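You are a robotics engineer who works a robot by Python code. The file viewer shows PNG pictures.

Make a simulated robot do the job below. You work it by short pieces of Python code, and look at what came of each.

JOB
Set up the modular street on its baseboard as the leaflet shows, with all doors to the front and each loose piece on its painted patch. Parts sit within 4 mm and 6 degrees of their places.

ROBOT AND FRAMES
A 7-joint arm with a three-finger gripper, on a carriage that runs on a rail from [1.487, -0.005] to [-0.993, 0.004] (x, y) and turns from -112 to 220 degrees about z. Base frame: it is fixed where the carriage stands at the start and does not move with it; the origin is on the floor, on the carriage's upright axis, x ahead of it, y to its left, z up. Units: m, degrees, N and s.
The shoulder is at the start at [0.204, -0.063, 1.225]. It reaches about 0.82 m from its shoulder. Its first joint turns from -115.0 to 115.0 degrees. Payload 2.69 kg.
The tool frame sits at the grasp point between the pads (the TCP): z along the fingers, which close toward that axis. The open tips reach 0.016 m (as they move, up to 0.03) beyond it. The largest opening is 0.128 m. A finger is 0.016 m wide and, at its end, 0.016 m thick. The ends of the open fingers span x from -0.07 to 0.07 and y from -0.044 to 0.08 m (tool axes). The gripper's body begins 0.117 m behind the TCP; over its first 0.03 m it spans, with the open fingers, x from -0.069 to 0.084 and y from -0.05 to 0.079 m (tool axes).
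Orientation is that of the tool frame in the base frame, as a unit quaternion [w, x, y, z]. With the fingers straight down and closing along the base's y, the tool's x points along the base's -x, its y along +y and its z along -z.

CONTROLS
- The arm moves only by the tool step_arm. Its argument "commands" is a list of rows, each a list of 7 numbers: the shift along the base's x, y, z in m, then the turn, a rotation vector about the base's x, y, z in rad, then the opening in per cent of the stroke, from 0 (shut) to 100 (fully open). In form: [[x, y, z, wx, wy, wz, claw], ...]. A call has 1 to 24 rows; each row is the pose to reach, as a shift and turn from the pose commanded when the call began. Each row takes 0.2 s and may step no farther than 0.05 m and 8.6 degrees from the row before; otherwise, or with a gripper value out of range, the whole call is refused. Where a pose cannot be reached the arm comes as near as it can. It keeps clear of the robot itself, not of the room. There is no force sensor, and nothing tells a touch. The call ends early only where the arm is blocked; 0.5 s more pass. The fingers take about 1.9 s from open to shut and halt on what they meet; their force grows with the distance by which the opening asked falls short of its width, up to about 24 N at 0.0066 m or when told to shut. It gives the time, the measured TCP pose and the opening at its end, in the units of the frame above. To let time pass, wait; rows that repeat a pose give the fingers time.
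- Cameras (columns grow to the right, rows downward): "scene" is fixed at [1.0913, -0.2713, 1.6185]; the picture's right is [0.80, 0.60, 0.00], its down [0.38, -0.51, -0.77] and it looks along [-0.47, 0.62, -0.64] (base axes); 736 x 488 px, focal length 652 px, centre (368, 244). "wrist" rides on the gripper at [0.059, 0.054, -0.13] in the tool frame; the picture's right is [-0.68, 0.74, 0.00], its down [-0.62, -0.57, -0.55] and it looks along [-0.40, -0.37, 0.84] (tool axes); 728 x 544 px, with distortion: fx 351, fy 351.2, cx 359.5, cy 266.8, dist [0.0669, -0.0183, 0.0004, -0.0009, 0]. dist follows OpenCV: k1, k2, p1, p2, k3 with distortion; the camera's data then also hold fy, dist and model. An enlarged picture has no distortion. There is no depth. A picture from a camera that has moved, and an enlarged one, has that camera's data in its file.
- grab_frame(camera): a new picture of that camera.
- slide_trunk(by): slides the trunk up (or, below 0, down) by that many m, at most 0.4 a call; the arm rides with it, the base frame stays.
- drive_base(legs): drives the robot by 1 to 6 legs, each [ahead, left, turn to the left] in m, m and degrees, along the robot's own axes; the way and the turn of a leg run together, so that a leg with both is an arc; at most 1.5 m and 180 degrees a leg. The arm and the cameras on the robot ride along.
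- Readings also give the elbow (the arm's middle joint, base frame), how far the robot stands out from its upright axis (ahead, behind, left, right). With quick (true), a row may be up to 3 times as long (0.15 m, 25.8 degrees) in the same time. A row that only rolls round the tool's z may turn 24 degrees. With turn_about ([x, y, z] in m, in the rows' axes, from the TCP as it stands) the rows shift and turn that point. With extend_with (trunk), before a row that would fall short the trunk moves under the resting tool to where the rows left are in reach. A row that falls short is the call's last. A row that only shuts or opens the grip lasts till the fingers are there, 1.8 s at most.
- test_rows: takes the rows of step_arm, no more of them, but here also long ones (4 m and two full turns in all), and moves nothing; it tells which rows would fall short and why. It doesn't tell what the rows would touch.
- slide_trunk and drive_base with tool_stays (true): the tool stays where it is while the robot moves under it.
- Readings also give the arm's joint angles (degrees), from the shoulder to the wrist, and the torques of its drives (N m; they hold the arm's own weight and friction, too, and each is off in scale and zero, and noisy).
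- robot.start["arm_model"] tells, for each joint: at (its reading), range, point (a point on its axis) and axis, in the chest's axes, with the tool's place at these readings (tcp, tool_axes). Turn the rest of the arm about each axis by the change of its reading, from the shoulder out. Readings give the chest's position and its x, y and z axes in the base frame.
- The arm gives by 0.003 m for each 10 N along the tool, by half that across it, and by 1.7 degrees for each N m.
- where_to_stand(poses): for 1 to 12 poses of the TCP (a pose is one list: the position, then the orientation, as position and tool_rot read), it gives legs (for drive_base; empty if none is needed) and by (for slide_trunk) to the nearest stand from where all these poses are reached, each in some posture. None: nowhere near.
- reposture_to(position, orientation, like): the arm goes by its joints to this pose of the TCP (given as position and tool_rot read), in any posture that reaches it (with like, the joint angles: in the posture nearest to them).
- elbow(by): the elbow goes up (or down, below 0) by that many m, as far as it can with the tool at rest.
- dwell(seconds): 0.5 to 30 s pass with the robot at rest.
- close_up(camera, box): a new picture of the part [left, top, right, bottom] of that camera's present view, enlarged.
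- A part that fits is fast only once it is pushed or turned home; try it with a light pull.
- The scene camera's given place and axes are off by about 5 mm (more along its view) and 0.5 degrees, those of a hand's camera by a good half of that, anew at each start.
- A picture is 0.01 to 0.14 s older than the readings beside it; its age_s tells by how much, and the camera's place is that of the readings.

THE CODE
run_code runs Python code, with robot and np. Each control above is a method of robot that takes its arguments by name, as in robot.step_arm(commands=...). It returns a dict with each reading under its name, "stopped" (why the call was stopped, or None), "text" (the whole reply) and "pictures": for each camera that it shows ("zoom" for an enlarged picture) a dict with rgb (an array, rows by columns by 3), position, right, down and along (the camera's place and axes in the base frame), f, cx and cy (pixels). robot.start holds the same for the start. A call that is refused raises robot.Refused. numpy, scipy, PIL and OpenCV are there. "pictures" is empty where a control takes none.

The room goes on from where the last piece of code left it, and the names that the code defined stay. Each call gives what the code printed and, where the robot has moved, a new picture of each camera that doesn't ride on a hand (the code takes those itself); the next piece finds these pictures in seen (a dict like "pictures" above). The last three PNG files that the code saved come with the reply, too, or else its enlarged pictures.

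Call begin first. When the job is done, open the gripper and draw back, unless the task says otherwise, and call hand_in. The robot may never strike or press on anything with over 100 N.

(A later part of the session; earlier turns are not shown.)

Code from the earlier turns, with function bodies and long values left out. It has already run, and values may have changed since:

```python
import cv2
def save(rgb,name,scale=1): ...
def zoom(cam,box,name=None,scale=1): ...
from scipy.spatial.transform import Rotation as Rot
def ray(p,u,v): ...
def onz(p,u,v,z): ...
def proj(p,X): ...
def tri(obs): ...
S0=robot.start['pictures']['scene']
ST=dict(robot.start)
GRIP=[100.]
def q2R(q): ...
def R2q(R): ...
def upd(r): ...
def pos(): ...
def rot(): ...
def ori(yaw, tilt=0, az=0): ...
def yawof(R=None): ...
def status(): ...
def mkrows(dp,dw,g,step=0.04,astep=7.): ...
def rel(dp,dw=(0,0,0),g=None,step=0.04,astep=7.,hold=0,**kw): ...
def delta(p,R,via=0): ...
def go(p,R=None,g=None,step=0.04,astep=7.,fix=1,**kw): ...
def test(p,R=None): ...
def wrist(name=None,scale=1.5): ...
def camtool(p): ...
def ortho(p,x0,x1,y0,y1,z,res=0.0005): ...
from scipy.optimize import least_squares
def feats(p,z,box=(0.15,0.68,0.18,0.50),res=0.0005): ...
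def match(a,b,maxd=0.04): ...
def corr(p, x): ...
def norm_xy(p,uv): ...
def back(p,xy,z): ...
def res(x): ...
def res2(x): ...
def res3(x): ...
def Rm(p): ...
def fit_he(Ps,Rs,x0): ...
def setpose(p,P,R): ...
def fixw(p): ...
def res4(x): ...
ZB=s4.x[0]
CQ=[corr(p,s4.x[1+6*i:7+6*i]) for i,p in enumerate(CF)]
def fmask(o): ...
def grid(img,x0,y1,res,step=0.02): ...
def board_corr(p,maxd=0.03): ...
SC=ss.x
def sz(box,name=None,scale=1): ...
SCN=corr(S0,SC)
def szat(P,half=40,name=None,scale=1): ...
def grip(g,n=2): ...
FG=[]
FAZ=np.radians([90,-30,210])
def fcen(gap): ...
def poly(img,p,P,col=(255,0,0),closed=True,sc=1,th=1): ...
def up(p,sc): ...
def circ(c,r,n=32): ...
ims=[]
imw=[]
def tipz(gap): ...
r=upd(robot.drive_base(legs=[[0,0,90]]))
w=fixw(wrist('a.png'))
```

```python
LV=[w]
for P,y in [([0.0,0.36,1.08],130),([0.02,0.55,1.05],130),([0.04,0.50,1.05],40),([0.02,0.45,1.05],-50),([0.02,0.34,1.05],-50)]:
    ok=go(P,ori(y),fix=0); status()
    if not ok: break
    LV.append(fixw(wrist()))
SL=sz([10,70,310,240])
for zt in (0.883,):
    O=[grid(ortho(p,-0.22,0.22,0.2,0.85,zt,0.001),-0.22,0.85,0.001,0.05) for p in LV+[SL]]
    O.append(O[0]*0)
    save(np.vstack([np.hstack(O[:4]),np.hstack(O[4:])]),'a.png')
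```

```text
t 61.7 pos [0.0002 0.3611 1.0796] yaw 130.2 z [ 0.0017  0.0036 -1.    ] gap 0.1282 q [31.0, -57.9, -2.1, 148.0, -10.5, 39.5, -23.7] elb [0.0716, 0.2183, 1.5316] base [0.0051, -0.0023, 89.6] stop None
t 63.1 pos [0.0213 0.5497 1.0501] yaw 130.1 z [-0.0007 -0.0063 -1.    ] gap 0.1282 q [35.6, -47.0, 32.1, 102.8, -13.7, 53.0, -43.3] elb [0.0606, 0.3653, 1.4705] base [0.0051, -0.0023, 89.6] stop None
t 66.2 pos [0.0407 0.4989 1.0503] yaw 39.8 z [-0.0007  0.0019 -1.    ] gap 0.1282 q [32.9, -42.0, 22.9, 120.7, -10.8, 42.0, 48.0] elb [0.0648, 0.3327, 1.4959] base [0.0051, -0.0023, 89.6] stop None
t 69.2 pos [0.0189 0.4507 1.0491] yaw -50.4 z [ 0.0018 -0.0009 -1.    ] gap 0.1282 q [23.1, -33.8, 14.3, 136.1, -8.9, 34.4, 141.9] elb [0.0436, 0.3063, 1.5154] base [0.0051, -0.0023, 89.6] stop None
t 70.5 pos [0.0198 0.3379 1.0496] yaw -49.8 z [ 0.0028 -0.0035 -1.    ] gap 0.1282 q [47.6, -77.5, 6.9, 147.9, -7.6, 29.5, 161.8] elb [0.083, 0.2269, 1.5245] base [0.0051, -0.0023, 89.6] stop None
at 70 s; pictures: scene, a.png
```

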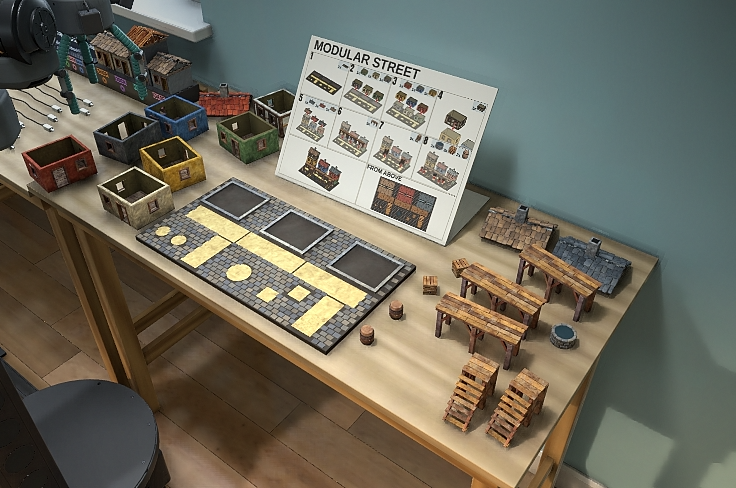

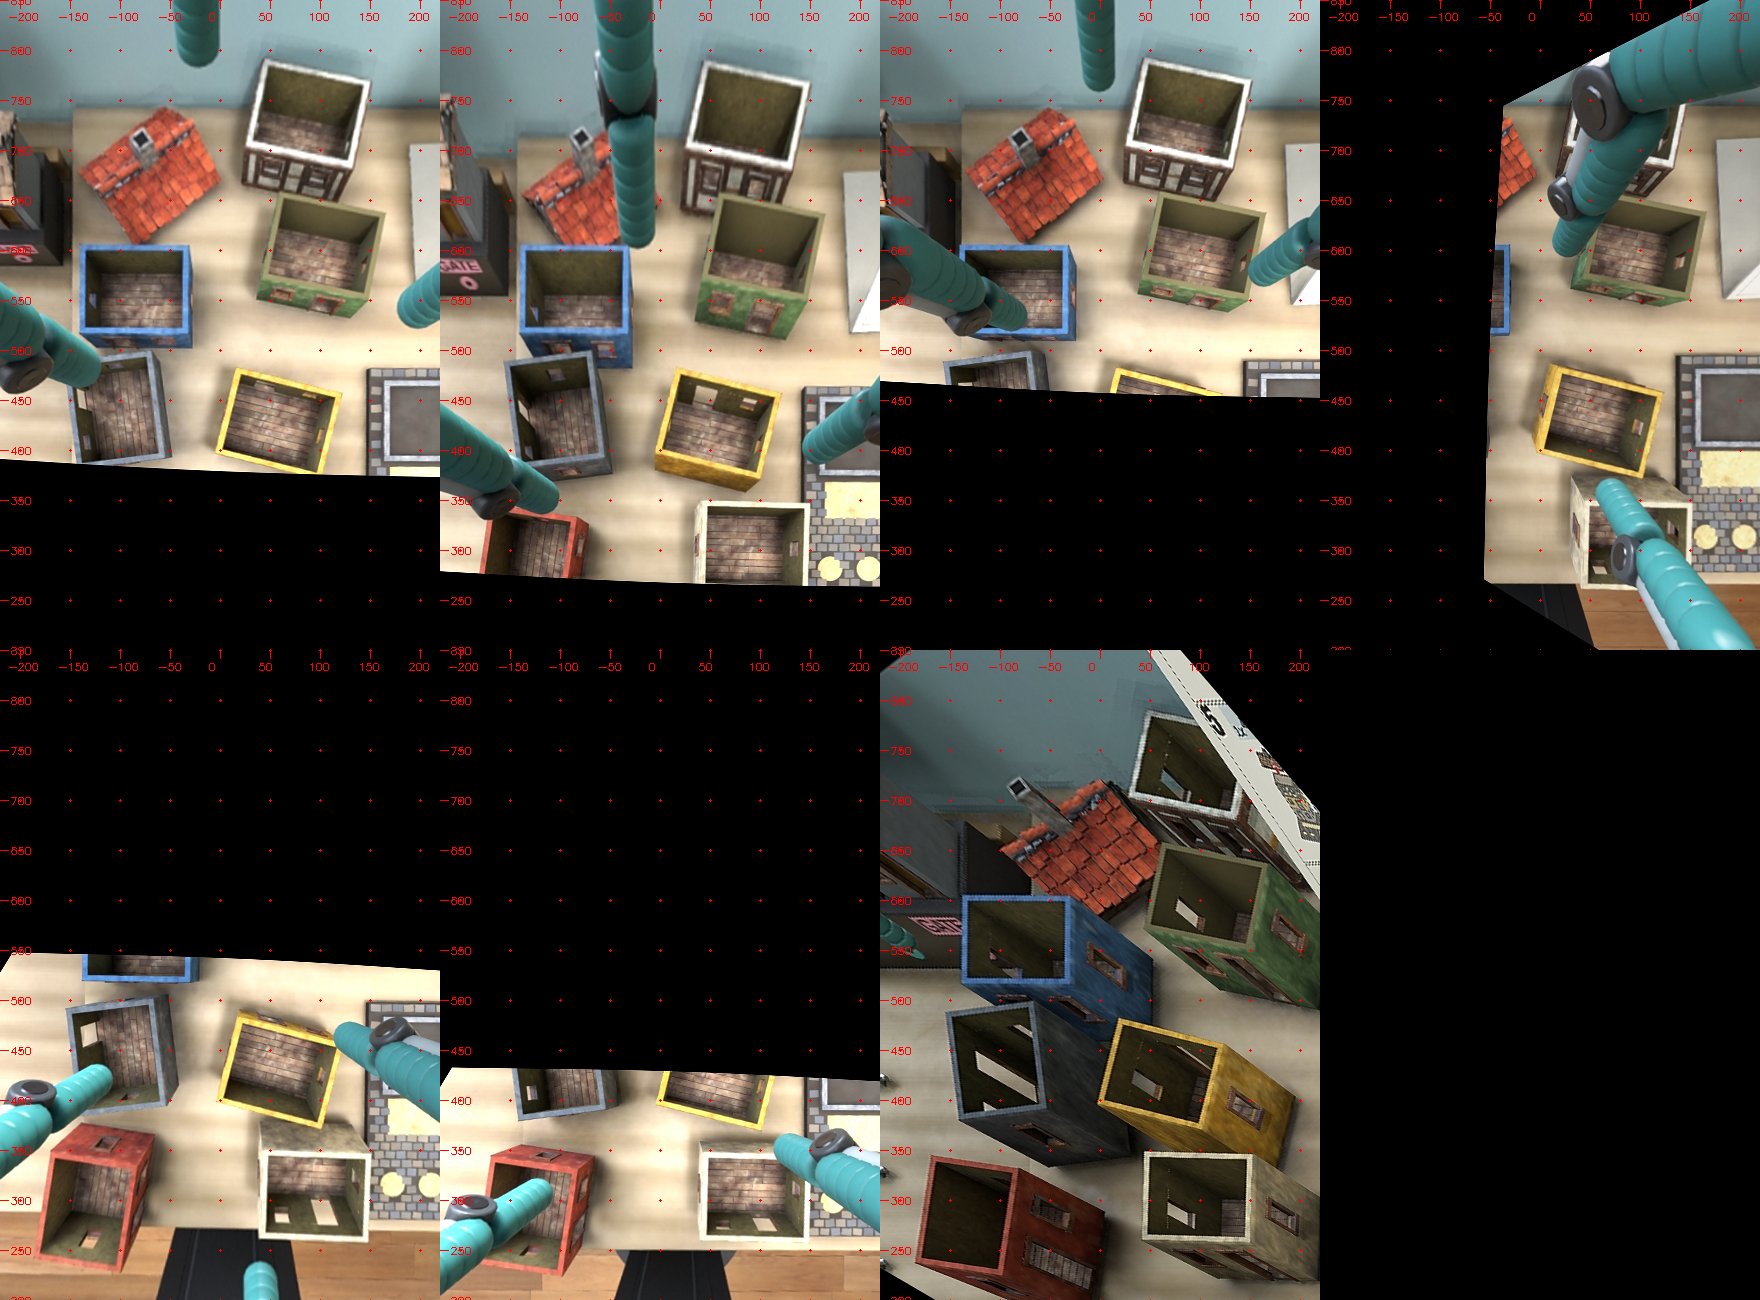

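```python
from scipy.ndimage import map_coordinates, gaussian_filter
def prep(p):
    if 'sm' not in p:
        a=np.asarray(p['rgb']).astype(np.float32); p['sm']=np.stack([gaussian_filter(np.sqrt(a[...,c]+4),0.7) for c in range(3)],-1)
        hsv=cv2.cvtColor(np.asarray(p['rgb']).astype(np.uint8),cv2.COLOR_RGB2HSV)
        m=((hsv[...,0]>75)&(hsv[...,0]<97)&(hsv[...,1]>95)).astype(np.uint8)
        m=cv2.morphologyEx(m,cv2.MORPH_OPEN,np.ones((5,5)))
        p['fm']=cv2.dilate(m,np.ones((13,13)))>0
    return p
def rect(l,w,z,c=(0,0)): return np.array([[-l/2,-w/2,z],[l/2,-w/2,z],[l/2,w/2,z],[-l/2,w/2,z]])+[c[0],c[1],0]
def segs(P): return [(P[i],P[(i+1)%len(P)]) for i in range(len(P))]
def pose6(x):
    # x,y,z,yaw(deg)[,rx,ry(deg)]
    R=Rot.from_euler('z',x[3],degrees=True)
    if len(x)>4: R=Rot.from_rotvec(np.radians([x[4],x[5],0]))*R
    return np.array(x[:3]),R
def xf(x,P): t,R=pose6(x); return R.apply(P)+t
def sample(S,n=14):
    A=[];D=[]
    for a,b in S:
        for t in np.linspace(0.08,0.92,n): A.append(a+(b-a)*t); D.append((b-a)/np.linalg.norm(b-a))
    return np.array(A),np.array(D)
def edgefit(model,x0,pics,sig,ranges=(0.003,0.002,0.0012,0.001),n=14,verbose=True):
    # model(x,p)-> world segments
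    x=np.array(x0,float); x0=x.copy(); sig=np.array(sig,float)
    for rg in ranges:
        obs=[]
        for p in pics:
            prep(p); A,D=sample(model(x,p),n); uv=proj(p,A); t=proj(p,A+D*0.001)-uv; t/=np.linalg.norm(t,axis=1)[:,None]; nr=np.c_[-t[:,1],t[:,0]]
            dv=A-p['position']; dep=dv@p['along']; ppm=p['f']/dep
            H,W=p['sm'].shape[:2]
            ok=(uv[:,0]>8)&(uv[:,0]<W-8)&(uv[:,1]>8)&(uv[:,1]<H-8)&(dep/np.linalg.norm(dv,axis=1)>0.55)
            ok[ok]&=~p['fm'][uv[ok,1].astype(int),uv[ok,0].astype(int)]
            k=np.maximum(rg*ppm,1.5); s=np.linspace(-1,1,41)[None]*k[:,None]
            G=0
            for c in range(3):
                g=0
                for tt in(-1.5,0,1.5):
                    f=lambda o:map_coordinates(p['sm'][...,c],[uv[:,1:]+nr[:,1:]*(s+o)+tt*t[:,1:],uv[:,:1]+nr[:,:1]*(s+o)+tt*t[:,:1]],order=1,mode='nearest')
                    g=g+(f(0.6)-f(-0.6))/3.6
                G=G+g**2
            G=np.sqrt(G); j=np.argmax(G*np.exp(-0.5*(s/k[:,None])**2*0.6),1); ii=np.arange(len(j)); gm=G[ii,j]
            ok&=(j>0)&(j<40)&(gm>0.25)
            obs.append((p,ok,uv+nr*s[ii,j][:,None],nr,ppm,np.minimum(gm/0.8,1)))
        def f(x):
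            out=[]
            for p,ok,tg,nr,ppm,wt in obs:
                A,_=sample(model(x,p),n); out.append((((proj(p,A)-tg)*nr).sum(1)/ppm*wt)[ok]/0.0004)
            out.append((x-x0)/sig); return np.concatenate(out)
        r=least_squares(f,x,loss='cauchy',x_scale=sig); x=r.x
    if verbose: print('  fit',x.round(4),'n',[int(o[1].sum()) for o in obs],'med mm %.2f'%(np.median(np.abs(f(x)))*0.4))
    return x
def rimm(x,p): return segs(xf(x[:4],rect(x[4],x[5],0)))+segs(xf(x[:4],rect(x[4]-2*x[6],x[5]-2*x[6],0)))
PART=dict(cream=[0.095,0.305,0.883,-1.5],yellow=[0.060,0.427,0.883,167],grey=[-0.104,0.440,0.883,-82],red=[-0.132,0.288,0.883,81],blue=[-0.085,0.561,0.883,0],green=[0.105,0.602,0.883,-11],timber=[0.090,0.737,0.883,-11])
FITS={}
for k,v in PART.items():
    print(k); FITS[k]=edgefit(rimm,v+[0.110,0.090,0.0055],LV+[SL],[0.005,0.005,0.005,3,0.002,0.002,0.001])
def draw(p,S,sc=2,im=None,col=(255,0,255)):
    im=up(p,sc) if im is None else im
    for a,b in S:
        P=a+(b-a)*np.linspace(0,1,6)[:,None]; dv=P-p['position']
        if ((dv@p['along'])/np.linalg.norm(dv,axis=1)).min()>0.55: poly(im,p,P,col,False,sc)
    return im
S=sum([rimm(x,None) for x in FITS.values()],[])
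save(draw(SL,S),'a.png'); save(draw(LV[1],S),'b.png')
```

```text
cream
  fit [ 0.0955  0.3041  0.8823 -1.7064  0.1082  0.089   0.0055] n [0, 78, 0, 54, 104, 75, 112] med mm 0.25
yellow
  fit [  0.0589   0.4275   0.8821 166.0784   0.1092   0.0885   0.0055] n [103, 111, 30, 97, 108, 26, 112] med mm 0.26
grey
  fit [ -0.1064   0.4413   0.8818 -82.6059   0.1083   0.0889   0.0056] n [81, 105, 39, 0, 56, 23, 112] med mm 0.20
red
  fit [-0.1312  0.2899  0.8849 80.8974  0.1076  0.0925  0.0054] n [0, 41, 0, 0, 110, 61, 64] med mm 0.25
blue
  fit [-0.0867  0.562   0.8818 -0.3791  0.1088  0.0889  0.0058] n [112, 110, 83, 6, 11, 0, 112] med mm 0.18
green
  fit [  0.1038   0.6055   0.8817 -11.4305   0.1094   0.0898   0.0058] n [111, 112, 96, 87, 0, 0, 104] med mm 0.27
timber
  fit [  0.0881   0.7385   0.8813 -11.8701   0.1096   0.0896   0.0061] n [112, 112, 112, 40, 0, 0, 89] med mm 0.31
at 70 s; pictures: a.png, b.png
```

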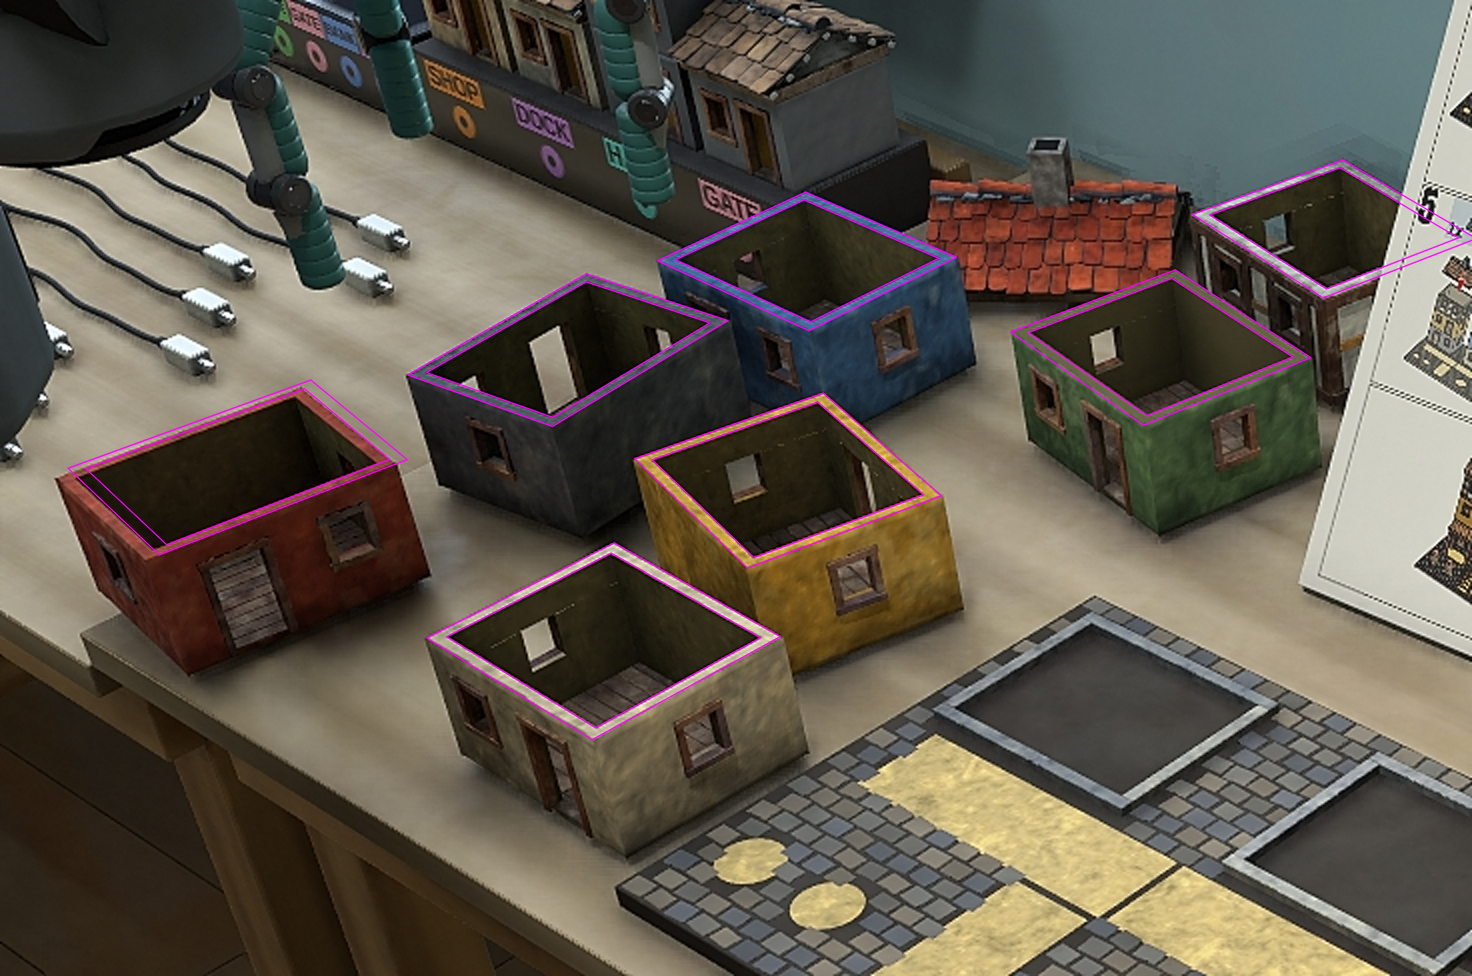

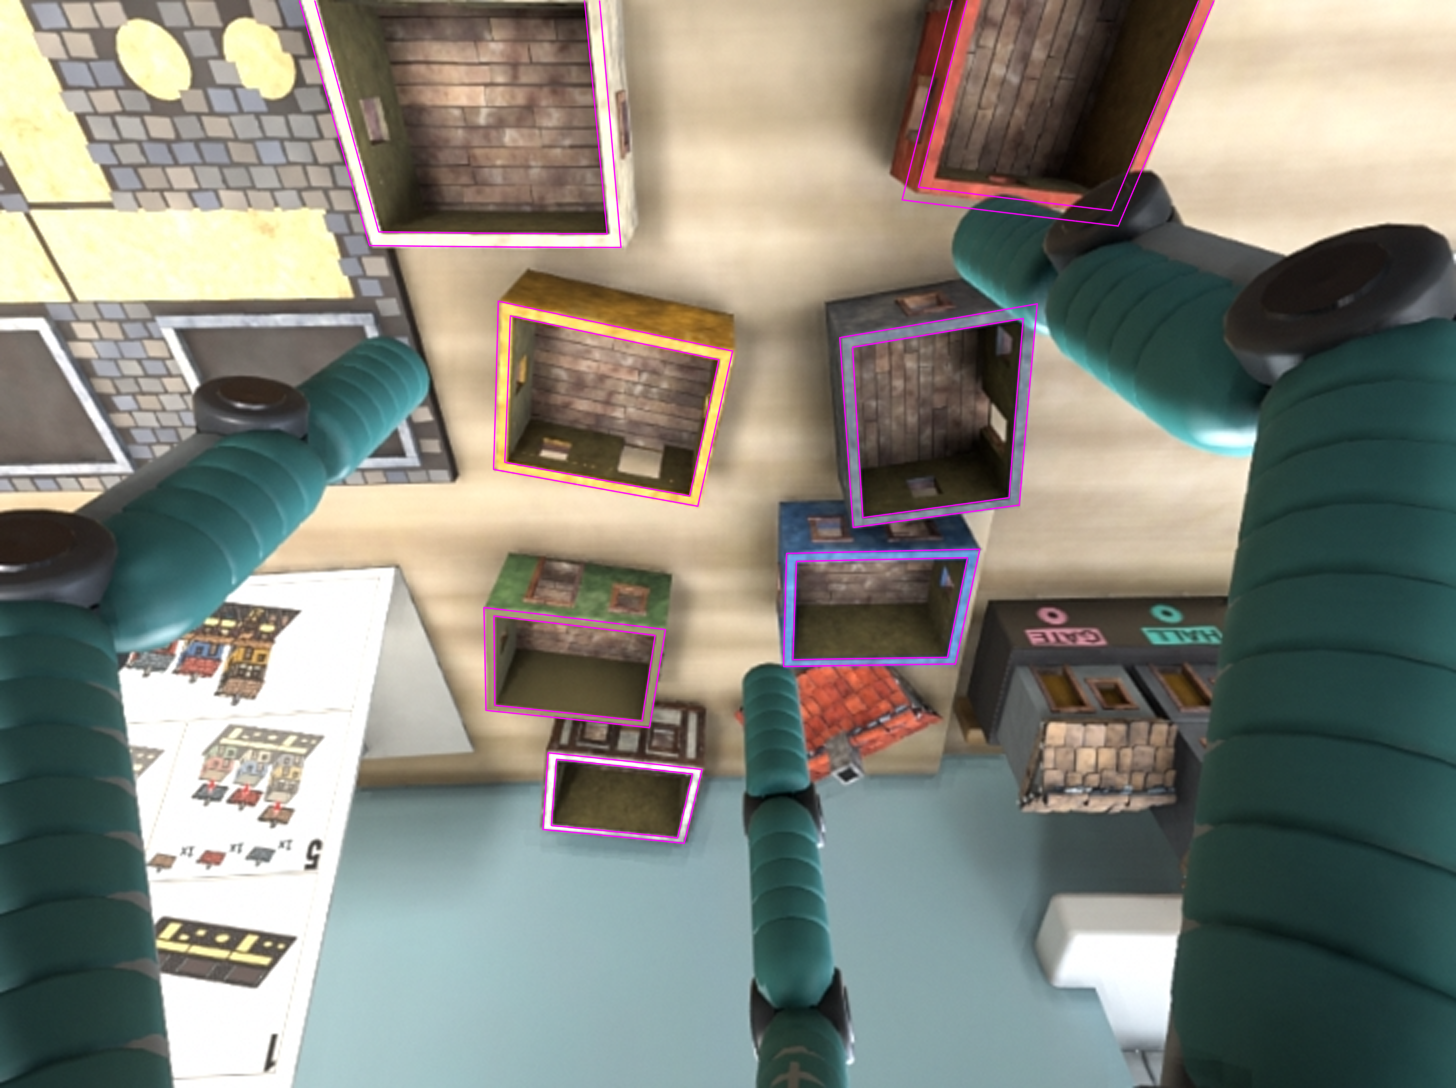

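```python
L_,W_,T_=0.1088,0.0890,0.0056
def rim4(x,p): return segs(xf(x,rect(L_,W_,0)))+segs(xf(x,rect(L_-2*T_,W_-2*T_,0)))
FITS['red']=np.r_[edgefit(rim4,[-0.131,0.284,0.8818,80.5],LV+[SL],[0.005,0.005,0.001,3]),L_,W_,T_]
ZS=[szat([x,0.435,0.835],41) for x in (0.236,0.4035,0.571)]
FR=[]
for x,zs in zip((0.236,0.4035,0.571),ZS):
    FR.append(edgefit(rimm,[x,0.435-(x-0.4)*0.004,0.836,-0.2,0.110,0.090,0.0056],CQ+[zs],[0.002,0.002,0.003,1,0.002,0.002,0.001],ranges=(0.0015,0.001,0.0008)))
zc=szat([0.095,0.305,0.85],41)
im=draw(zc,rim4(FITS['cream'][:4],None))
for h,c in((0.050,(0,255,0)),(0.055,(255,0,0)),(0.06,(0,0,255))):
    im=draw(zc,segs(xf(FITS['cream'][:4],rect(L_,W_,-h)))[:2],im=im,col=c)
save(im,'a.png')
im=draw(ZS[2],rimm(FR[2],None))
for h,c in((0,(0,255,0)),(0.008,(255,0,0))):
    im=draw(ZS[2],segs(xf([0.403,0.3655,ZB-h,-0.22],rect(0.468,0.253,0))),im=im,col=c)
save(im,'b.png')
```

```text
fit [-0.1294  0.2842  0.884  81.6424] n [0, 47, 0, 0, 83, 88, 77] med mm 0.39
  fit [ 0.238   0.4332  0.8367 -0.2065  0.1102  0.09    0.0061] n [112, 84, 50, 24, 38, 93, 107, 0, 0, 112, 91, 112, 38, 60, 73, 10, 24, 0, 112] med mm 0.11
  fit [ 0.4031  0.4326  0.8366 -0.2355  0.1102  0.0902  0.0063] n [112, 112, 112, 100, 98, 112, 112, 54, 95, 112, 98, 99, 112, 112, 112, 46, 112, 11, 112] med mm 0.10
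  fit [ 0.5682  0.432   0.8366 -0.2069  0.1102  0.0902  0.0062] n [112, 112, 97, 112, 55, 55, 13, 87, 112, 92, 73, 52, 112, 92, 112, 112, 112, 94, 112] med mm 0.09
at 70 s; pictures: a.png, b.png
```

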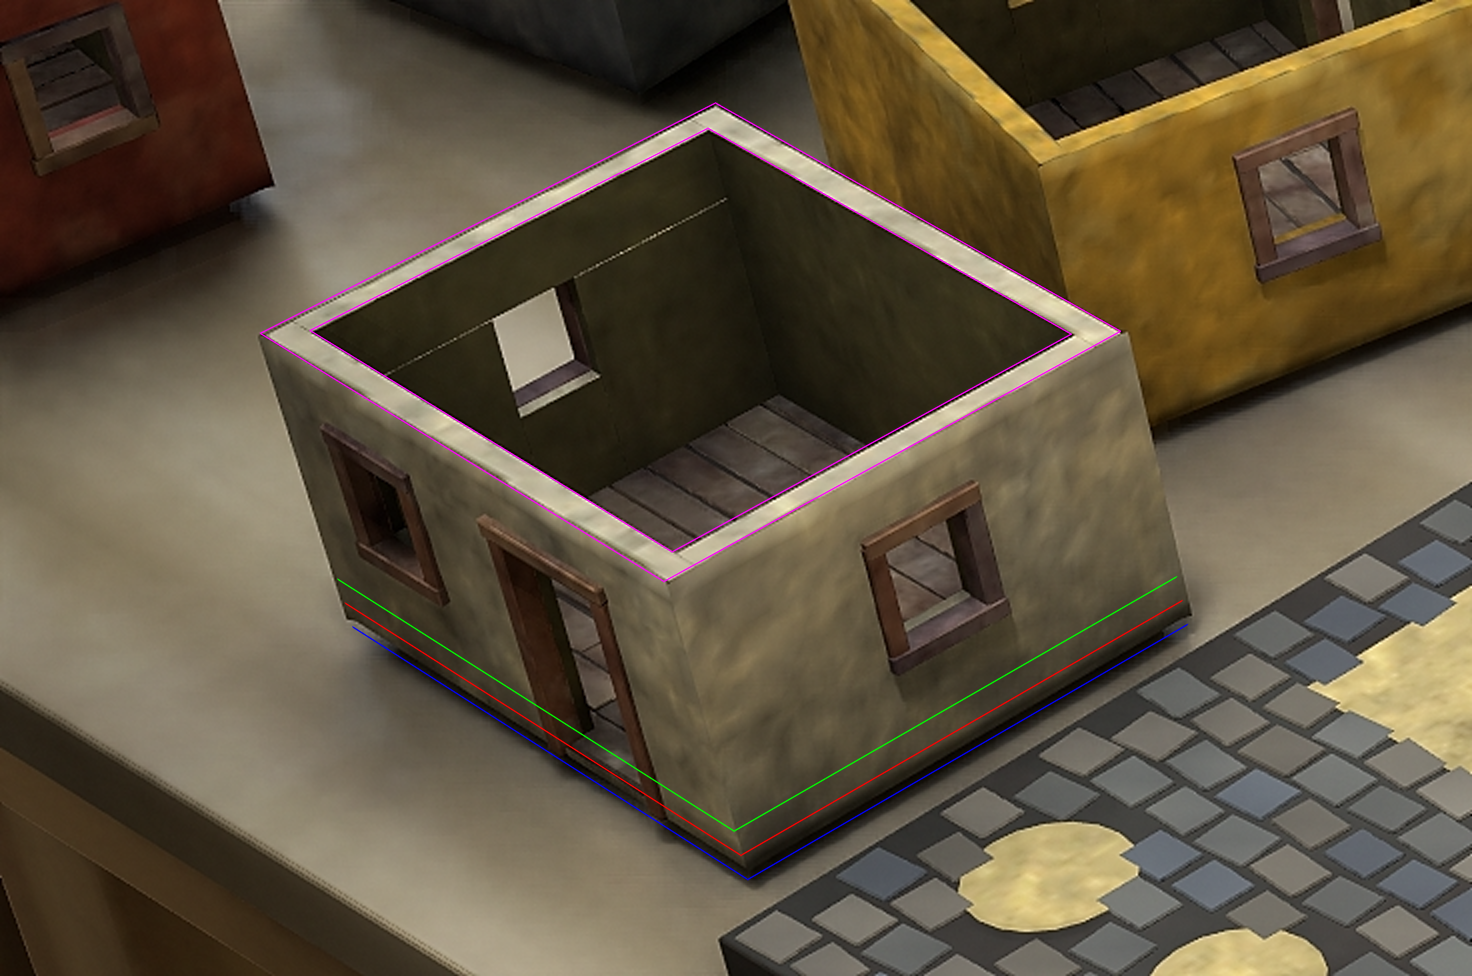

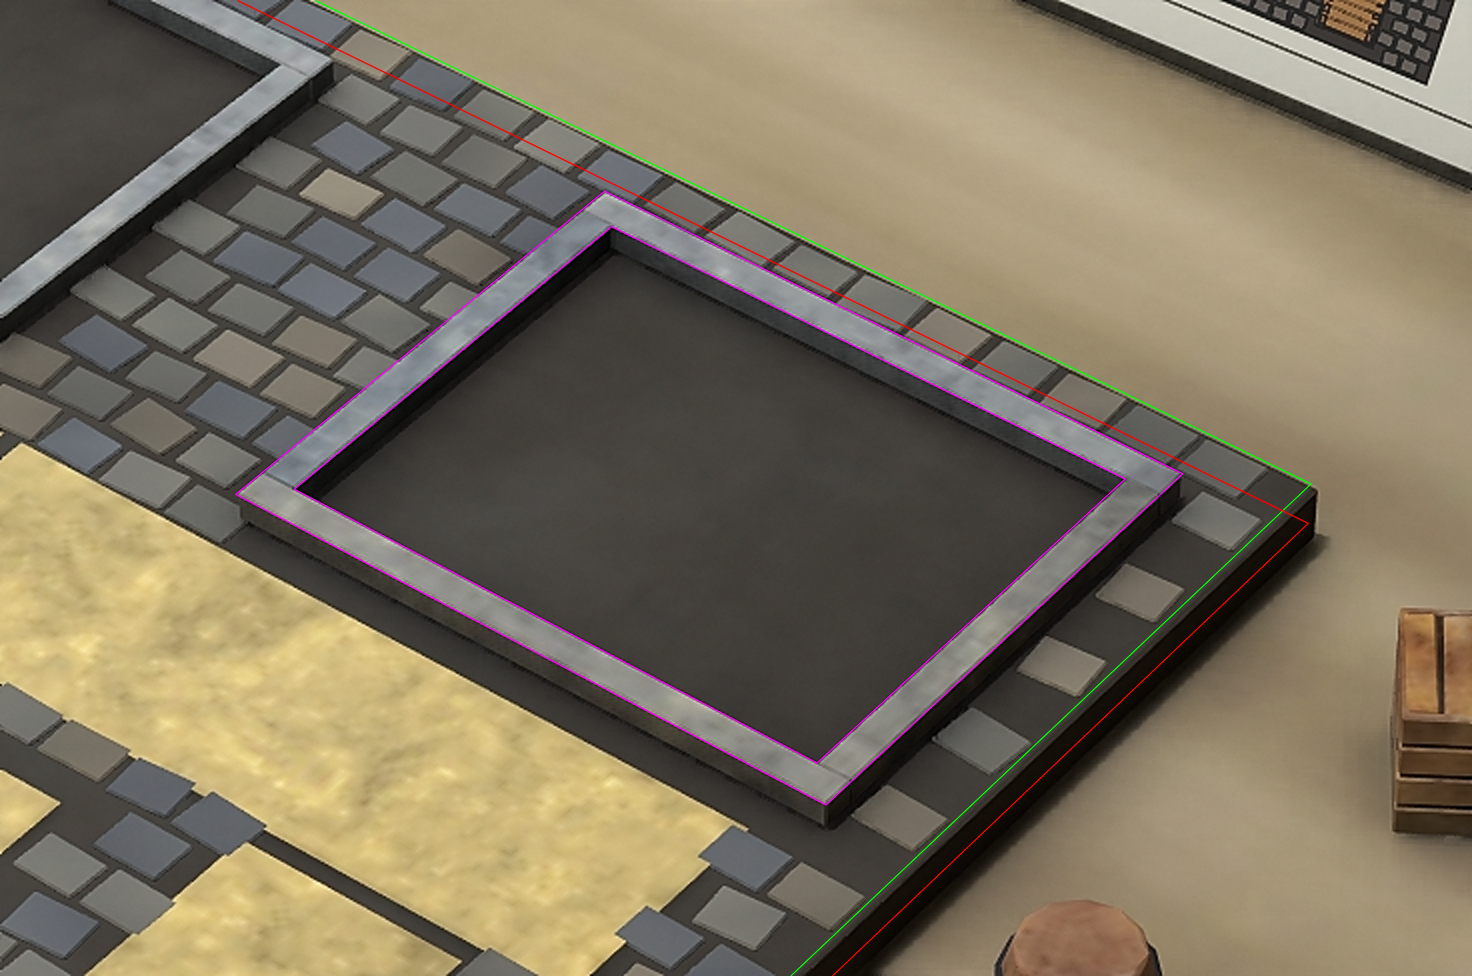

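```python
CMD=dict(p=pos(),R=rot(),n=1)
def resync(): CMD.update(p=pos(),R=rot(),n=1)
def blend():
    k=max(1/(CMD['n']+1),0.2); CMD['n']+=1
    e=pos()-CMD['p']; w=(rot()*CMD['R'].inv()).as_rotvec()
    if np.linalg.norm(e)>0.004 or np.degrees(np.linalg.norm(w))>1.5:
        print('!! off by',e*1000,np.degrees(w)); return False
    CMD['p']=CMD['p']+k*e; CMD['R']=Rot.from_rotvec(k*w)*CMD['R']; return True
class Halt(Exception): pass
def mv(p=None,R=None,g=None,d=None,dyaw=None,step=0.04,astep=7.,free=True,check=True,hold=0):
    p=CMD['p'].copy() if p is None else np.array(p,float)
    if d is not None: p=p+np.array(d,float)
    R=CMD['R'] if R is None else R
    dw=(R*CMD['R'].inv()).as_rotvec()
    if dyaw is not None: dw=np.array([0,0,np.radians(dyaw)]); R=Rot.from_rotvec(dw)*CMD['R']
    dp=p-CMD['p']
    if check and (np.linalg.norm(dp)>0.015 or np.linalg.norm(dw)>0.1):
        t=robot.test_rows(commands=[[float(x) for x in list(dp*f)+list(dw*f)+[GRIP[0]]] for f in (0.25,0.5,0.75,1)])
        if 'every row' not in t['text']: raise Halt(t['text'])
    ok=rel(dp,dw,g,step,astep,hold)
    if not ok: status(); resync(); raise Halt('stopped')
    CMD['p']=p; CMD['R']=R
    if free and not blend(): status(); raise Halt('off')
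def drive_to(x,head=None):
    bx,by,h=ST['robot x, y, heading']; dx=x-bx; a=np.radians(h); legs=[]
    if abs(dx)>0.005: legs.append([dx*np.cos(a),-dx*np.sin(a),0])
    if head is not None: legs.append([0,0,head-h])
    r=upd(robot.drive_base(legs=[[float(v) for v in l] for l in legs])); resync(); status()
    if r['stopped']: raise Halt(r['stopped'])
def wp(name=None,scale=1.5):
    p=wrist(name,scale); return fixw(p)
def wz(box,name=None,scale=1):
    z=dict(zoom('wrist',[float(b) for b in box],name,scale)); z['tcp']=pos(); z['R']=rot(); return fixw(z)
def wallgrasp(x,side,Aout):
    # side +1 back wall, -1 front wall; returns axis xy and yaw
    th=np.radians(x[3]); nrm=side*np.array([-np.sin(th),np.cos(th)]); c=np.array(x[:2])+nrm*(0.045-0.003)
    dA=nrm if Aout else -nrm
    return c-dA*0.00367,np.degrees(np.arctan2(dA[1],dA[0]))-90
xy,yw=wallgrasp(FITS['grey'],1,False); print(xy,yw)
mv([0.0,0.45,1.05],ori(20)); mv([xy[0],xy[1],1.0],ori(yw),g=25); status()
drive_to(0.12)
mv([xy[0],xy[1],0.93],ori(yw)); status()
w=wp(); zc=szat([xy[0],xy[1],0.88],41)
xg=edgefit(rim4,FITS['grey'][:4],[w,zc],[0.003,0.003,0.001,2])
save(draw(w,rim4(xg,None)),'a.png',0.7);save(draw(zc,rim4(xg,None)),'b.png',0.7)
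```

```text
[-0.0612  0.4472] -262.6058638316235
t 75.8 pos [-0.0607  0.4483  1.0015] yaw 97.4 z [ 0.0043 -0.0011 -1.    ] gap 0.0318 q [41.5, -73.5, 31.0, 120.8, -8.4, 32.8, 15.9] elb [0.0106, 0.3321, 1.4682] base [0.0051, -0.0023, 89.6] stop None
t 77.3 pos [0.0535 0.4459 1.0009] yaw 97.2 z [ 0.0002 -0.0028 -1.    ] gap 0.0318 q [41.6, -73.5, 31.1, 120.9, -8.3, 32.7, 16.0] elb [0.1295, 0.3299, 1.4689] base [0.1167, 0.0008, 89.8] stop None
t 78.6 pos [-0.0609  0.4485  0.9297] yaw 97.2 z [ 0.0045 -0.004  -1.    ] gap 0.0318 q [28.5, -74.0, 47.5, 109.6, -7.0, 26.9, 31.2] elb [0.0241, 0.3647, 1.409] base [0.1172, 0.0007, 89.9] stop None
  fit [ -0.1058   0.4413   0.8819 -82.7096] n [87, 91] med mm 0.15
at 79 s; pictures: scene, a.png, b.png
```

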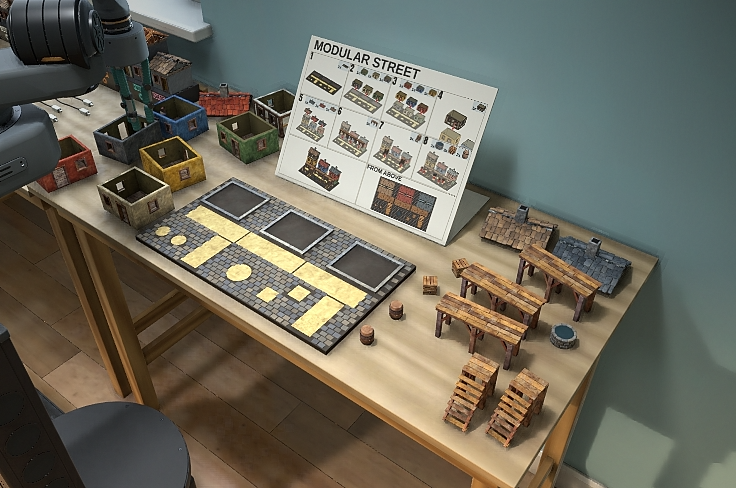

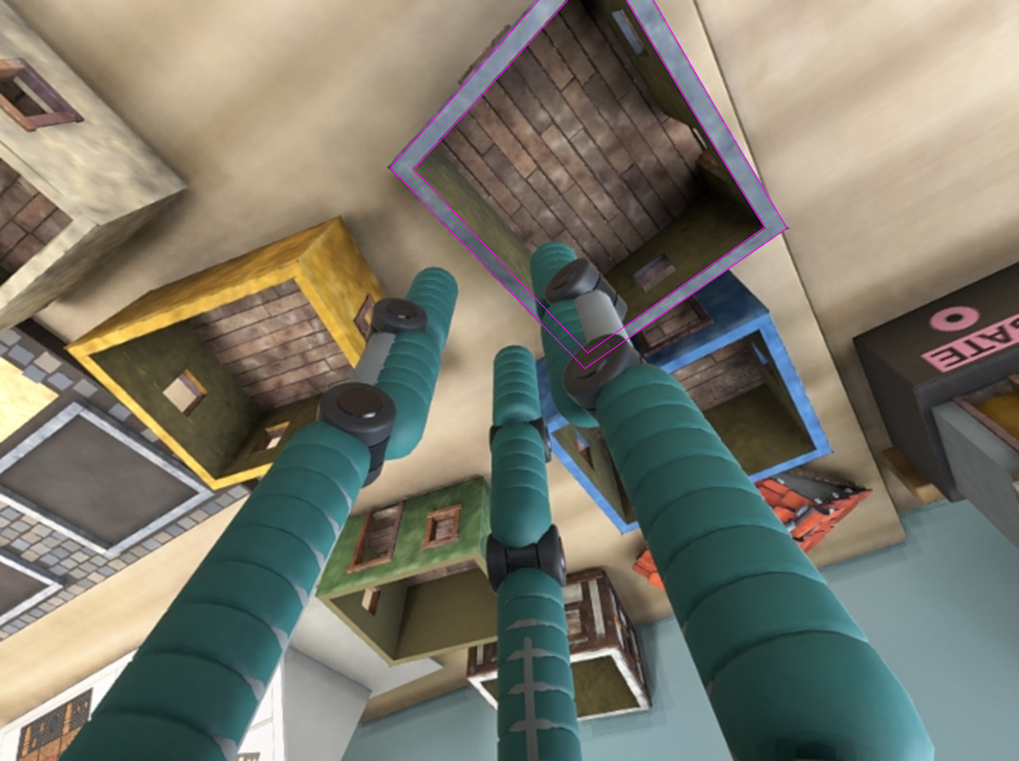

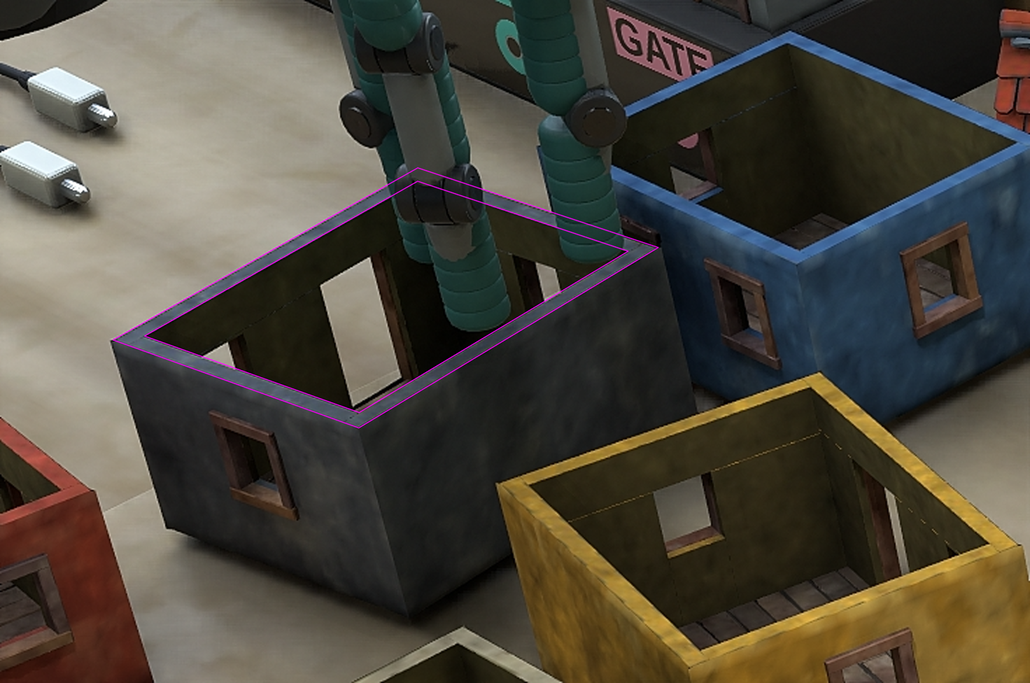

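```python
def close(seq):
    out=[]
    for g in seq: out.append(grip(g,1))
    print('gaps',out)
mv([xy[0]+0.0003,xy[1],0.886],step=0.012); status()
close([14,10,7,3])
mv(d=[0,0,0.03],step=0.008); status()
def held(x0,model=None,half=45,save_=True):
    model=model or rim4
    w=wp(); zc=szat(np.array(x0[:3])-[0,0,0.02],half)
    x=edgefit(model,x0,[w,zc],[0.004,0.004,0.004,3,3,3],ranges=(0.004,0.003,0.002,0.001,0.001))
    if save_: save(np.hstack([draw(w,model(x,w),1),np.pad(draw(zc,model(x,zc),1),((0,56),(0,0),(0,0)))]),'a.png')
    return x
xh=held([xg[0],xg[1],xg[2]+0.03,xg[3],0,0])
```

```text
t 79.7 pos [-0.0606  0.4467  0.887 ] yaw 97.2 z [ 0.0017 -0.0041 -1.    ] gap 0.0318 q [28.9, -74.4, 54.9, 108.0, -4.9, 20.0, 32.7] elb [0.0111, 0.3762, 1.379] base [0.1172, 0.0008, 89.9] stop None
gaps [0.0175, 0.0134, 0.0134, 0.0134]
t 83.9 pos [-0.0603  0.4481  0.9157] yaw 97.2 z [ 0.0015 -0.0013 -1.    ] gap 0.0129 q [28.6, -74.1, 49.6, 109.8, -5.9, 24.1, 31.7] elb [0.0225, 0.3679, 1.4017] base [0.1172, 0.0007, 89.9] stop None
  fit [ -0.1063   0.4415   0.9115 -82.7811  -0.0096  -0.3345] n [78, 82] med mm 0.10
at 84 s; pictures: scene, a.png
```

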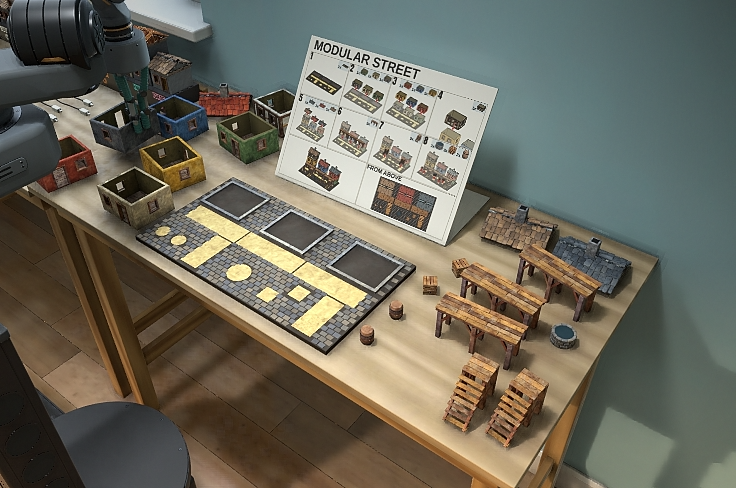

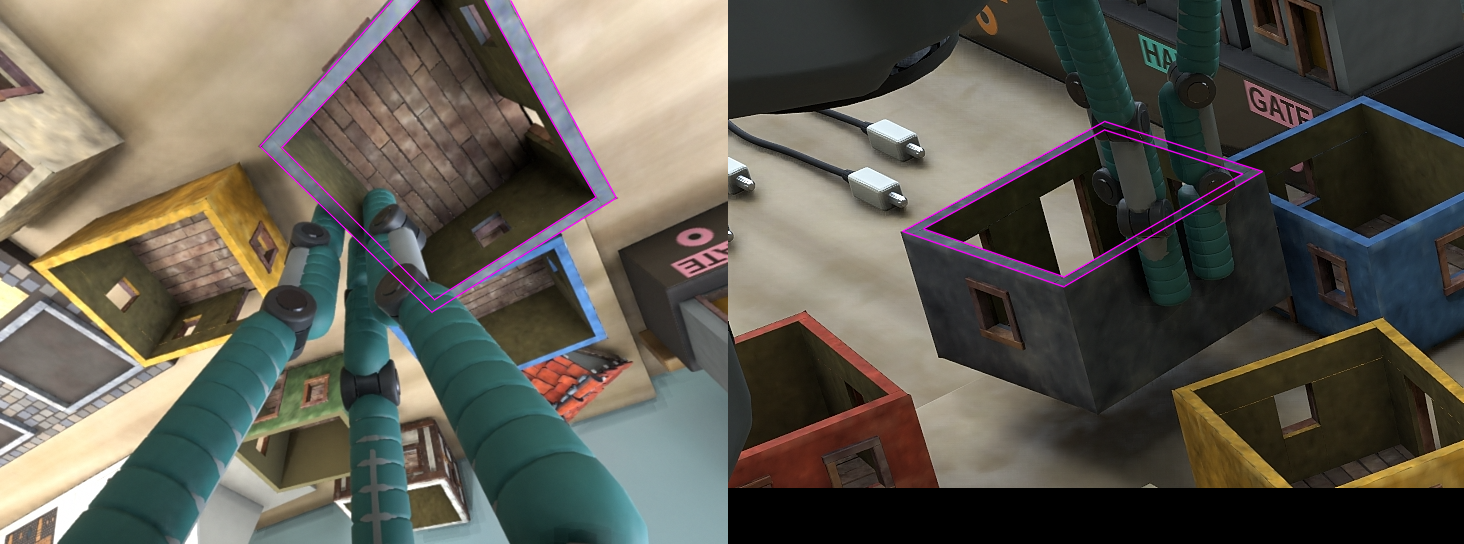

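```python
HOLD={}
def sethold(x):
    t,R=pose6(x); HOLD['t']=CMD['R'].inv().apply(t-CMD['p']); HOLD['R']=CMD['R'].inv()*R
def toolfor(x):
    t,R=pose6(x); Rt=R*HOLD['R'].inv(); return t-Rt.apply(HOLD['t']),Rt
def objnow():
    t=CMD['p']+CMD['R'].apply(HOLD['t']); R=CMD['R']*HOLD['R']
    xa=R.apply([1,0,0]); yw=np.degrees(np.arctan2(xa[1],xa[0])); w=np.degrees((R*Rot.from_euler('z',-yw,degrees=True)).as_rotvec())
    return [t[0],t[1],t[2],yw,w[0],w[1]]
def mvobj(x,**kw): p,R=toolfor(x); mv(p,R,**kw)
sethold(xh)
mv(d=[0,0,0.06],step=0.02)
T1=[FR[0][0],FR[0][1],0.8366+0.057,-0.22]
mvobj([T1[0],T1[1],0.97,T1[3]],step=0.025,astep=6); status()
mvobj([T1[0],T1[1],T1[2]+0.015,T1[3]],step=0.015); status()
print(np.array(objnow()))
w=wp(); zc=szat([T1[0],T1[1],0.87],41)
x1=edgefit(rim4,objnow(),[w,zc],[0.004,0.004,0.004,3,3,3])
x1s=edgefit(rimm,list(x1[:4])+[L_,W_,T_],[zc],[0.002,0.002,0.0001,1,0.002,0.002,0.001])
im=draw(zc,rim4(x1,None)); im=draw(zc,segs(xf(x1,rect(0.11,0.09,-0.057)))[:2],im=im,col=(0,255,0)); im=draw(zc,rimm(FR[0],None),im=im,col=(255,255,0)); save(im,'a.png')
save(draw(w,rimm(FR[0],None),im=draw(w,rim4(x1,None)),col=(255,255,0)),'b.png',0.7)
```

```text
t 88.5 pos [0.2385 0.48   0.974 ] yaw 179.5 z [ 0.006 -0.002 -1.   ] gap 0.0129 q [60.2, -63.3, 39.9, 114.2, -8.6, 30.2, -93.9] elb [0.2422, 0.3472, 1.4493] base [0.1171, 0.0007, 89.9] stop None
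t 89.9 pos [0.2371 0.4805 0.9124] yaw 179.8 z [-0.    -0.008 -1.   ] gap 0.0129 q [60.4, -63.3, 50.8, 112.2, -5.1, 20.2, -92.3] elb [0.2392, 0.3815, 1.4025] base [0.1172, 0.0007, 89.9] stop None
[ 0.2377  0.4335  0.9085 -0.2307 -0.0439  0.0192]
  fit [ 0.2374  0.4346  0.9086 -0.2668 -0.366   0.2197] n [81, 98] med mm 0.11
  fit [ 0.2375  0.4347  0.9086 -0.5254  0.1088  0.0881  0.0052] n [98] med mm 0.04
at 90 s; pictures: scene, a.png, b.png
```

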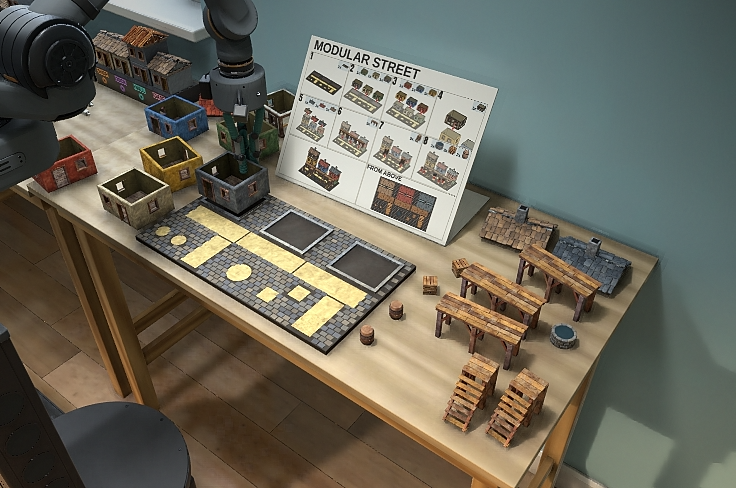

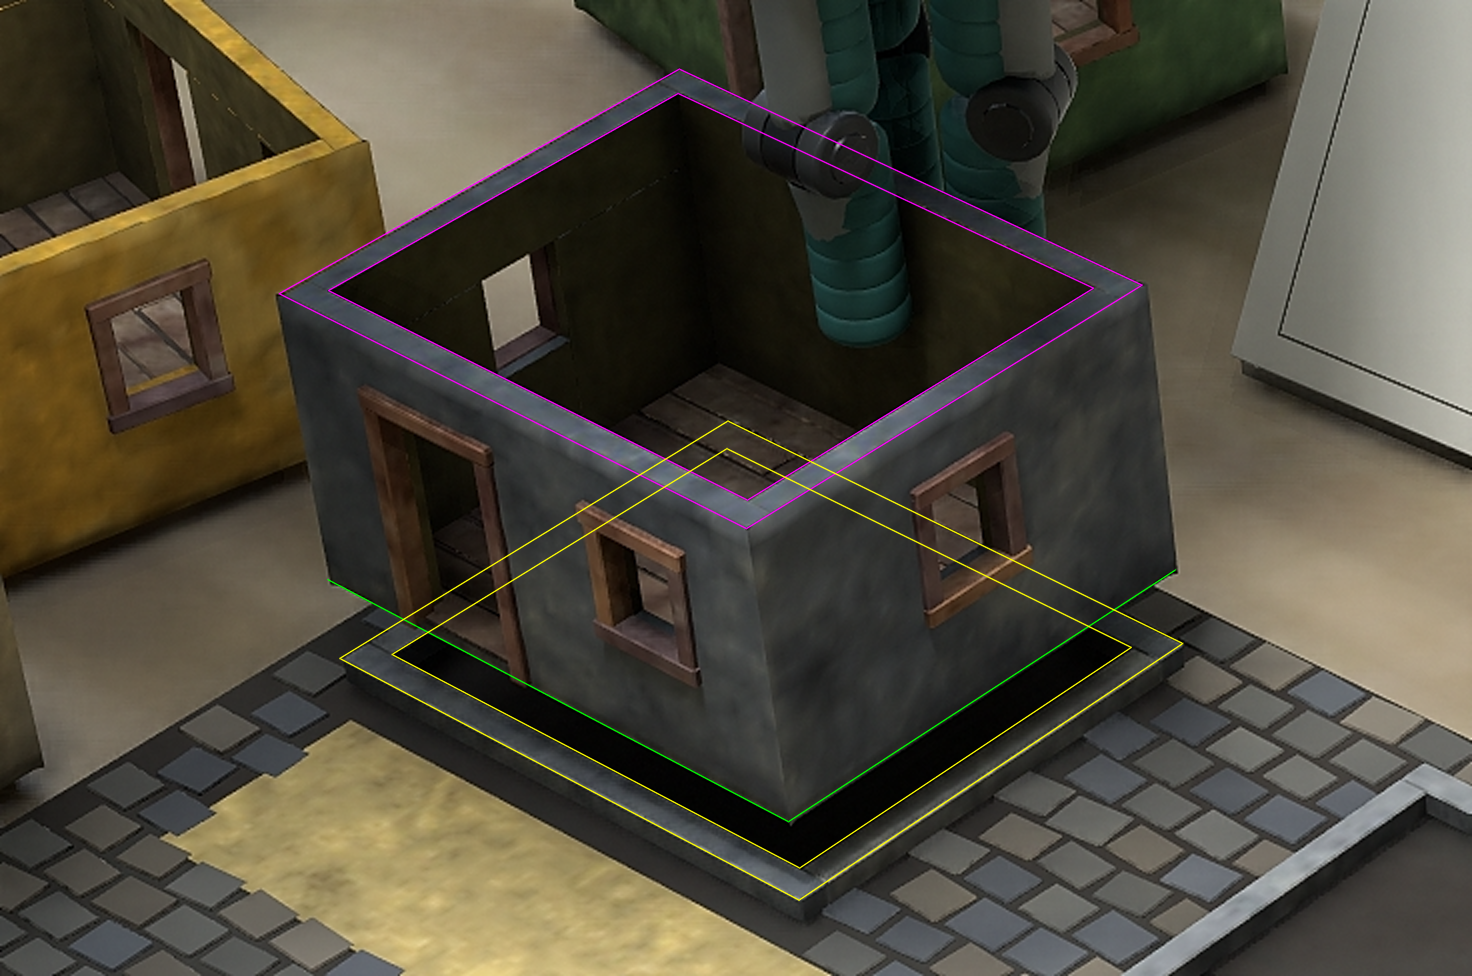

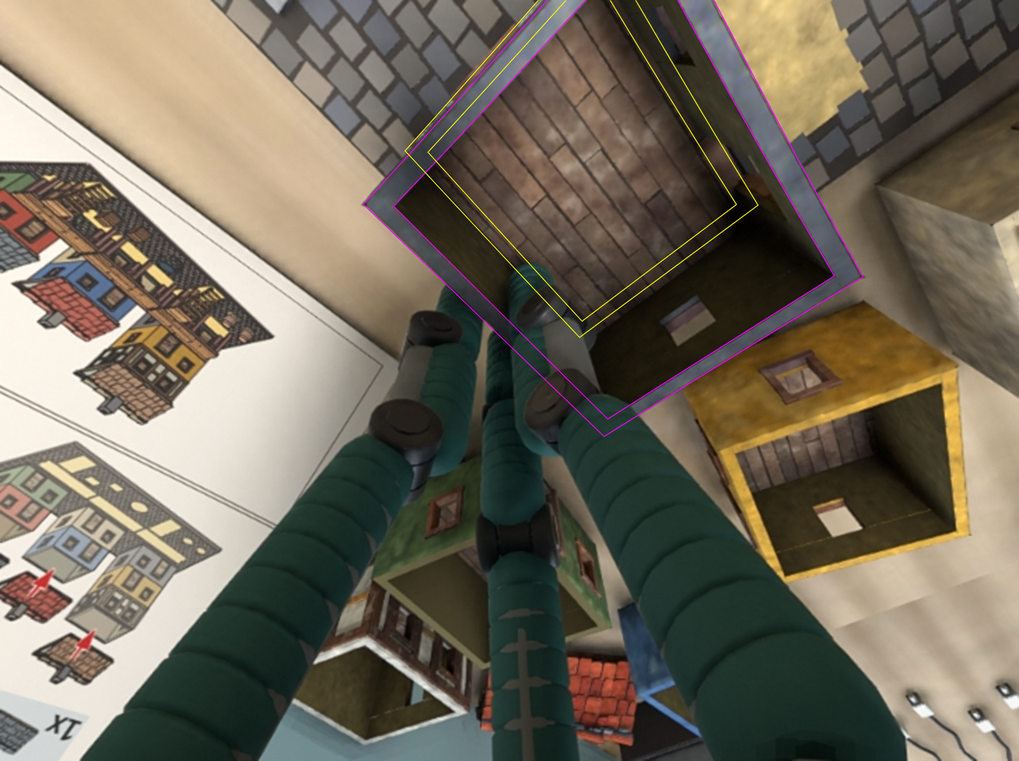

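```python
x1[4]*=0.7; x1[5]*=0.7
sethold(x1)
mvobj([T1[0],T1[1],T1[2]+0.006,T1[3]],step=0.005)
def look(T,half=41,dz=-0.025,model=None,sc=1.4):
    model=model or rim4
    w=wp(); zc=szat([T[0],T[1],T[2]+dz],half)
    x=edgefit(model,objnow(),[w,zc],[0.004,0.004,0.004,3,3,3])
    print('  err mm',((x[:3]-T[:3])*1000).round(1),'yaw %.1f'%(x[3]-T[3]),'tilt',x[4:].round(1))
    save(zc['rgb'],'a.png',sc); return x
x=look(T1)
mv(d=[0,0,-0.0062],step=0.002,free=False); status()
x=look(T1)
```

```text
fit [ 0.2389  0.4339  0.9001  0.0701 -0.0014  0.0918] n [80, 96] med mm 0.16
  err mm [0.9 0.7 6.5] yaw 0.3 tilt [-0.   0.1]
t 92.0 pos [0.2386 0.4801 0.8989] yaw -179.8 z [-0.002 -0.002 -1.   ] gap 0.0129 q [60.7, -63.5, 53.2, 111.9, -4.5, 17.4, -92.0] elb [0.2424, 0.3845, 1.3928] base [0.1172, 0.0007, 89.9] stop None
  fit [ 0.2391  0.4336  0.8949  0.1334 -0.0404  0.0694] n [78, 95] med mm 0.11
  err mm [1.2 0.4 1.3] yaw 0.4 tilt [-0.   0.1]
at 92 s; pictures: scene, a.png
```

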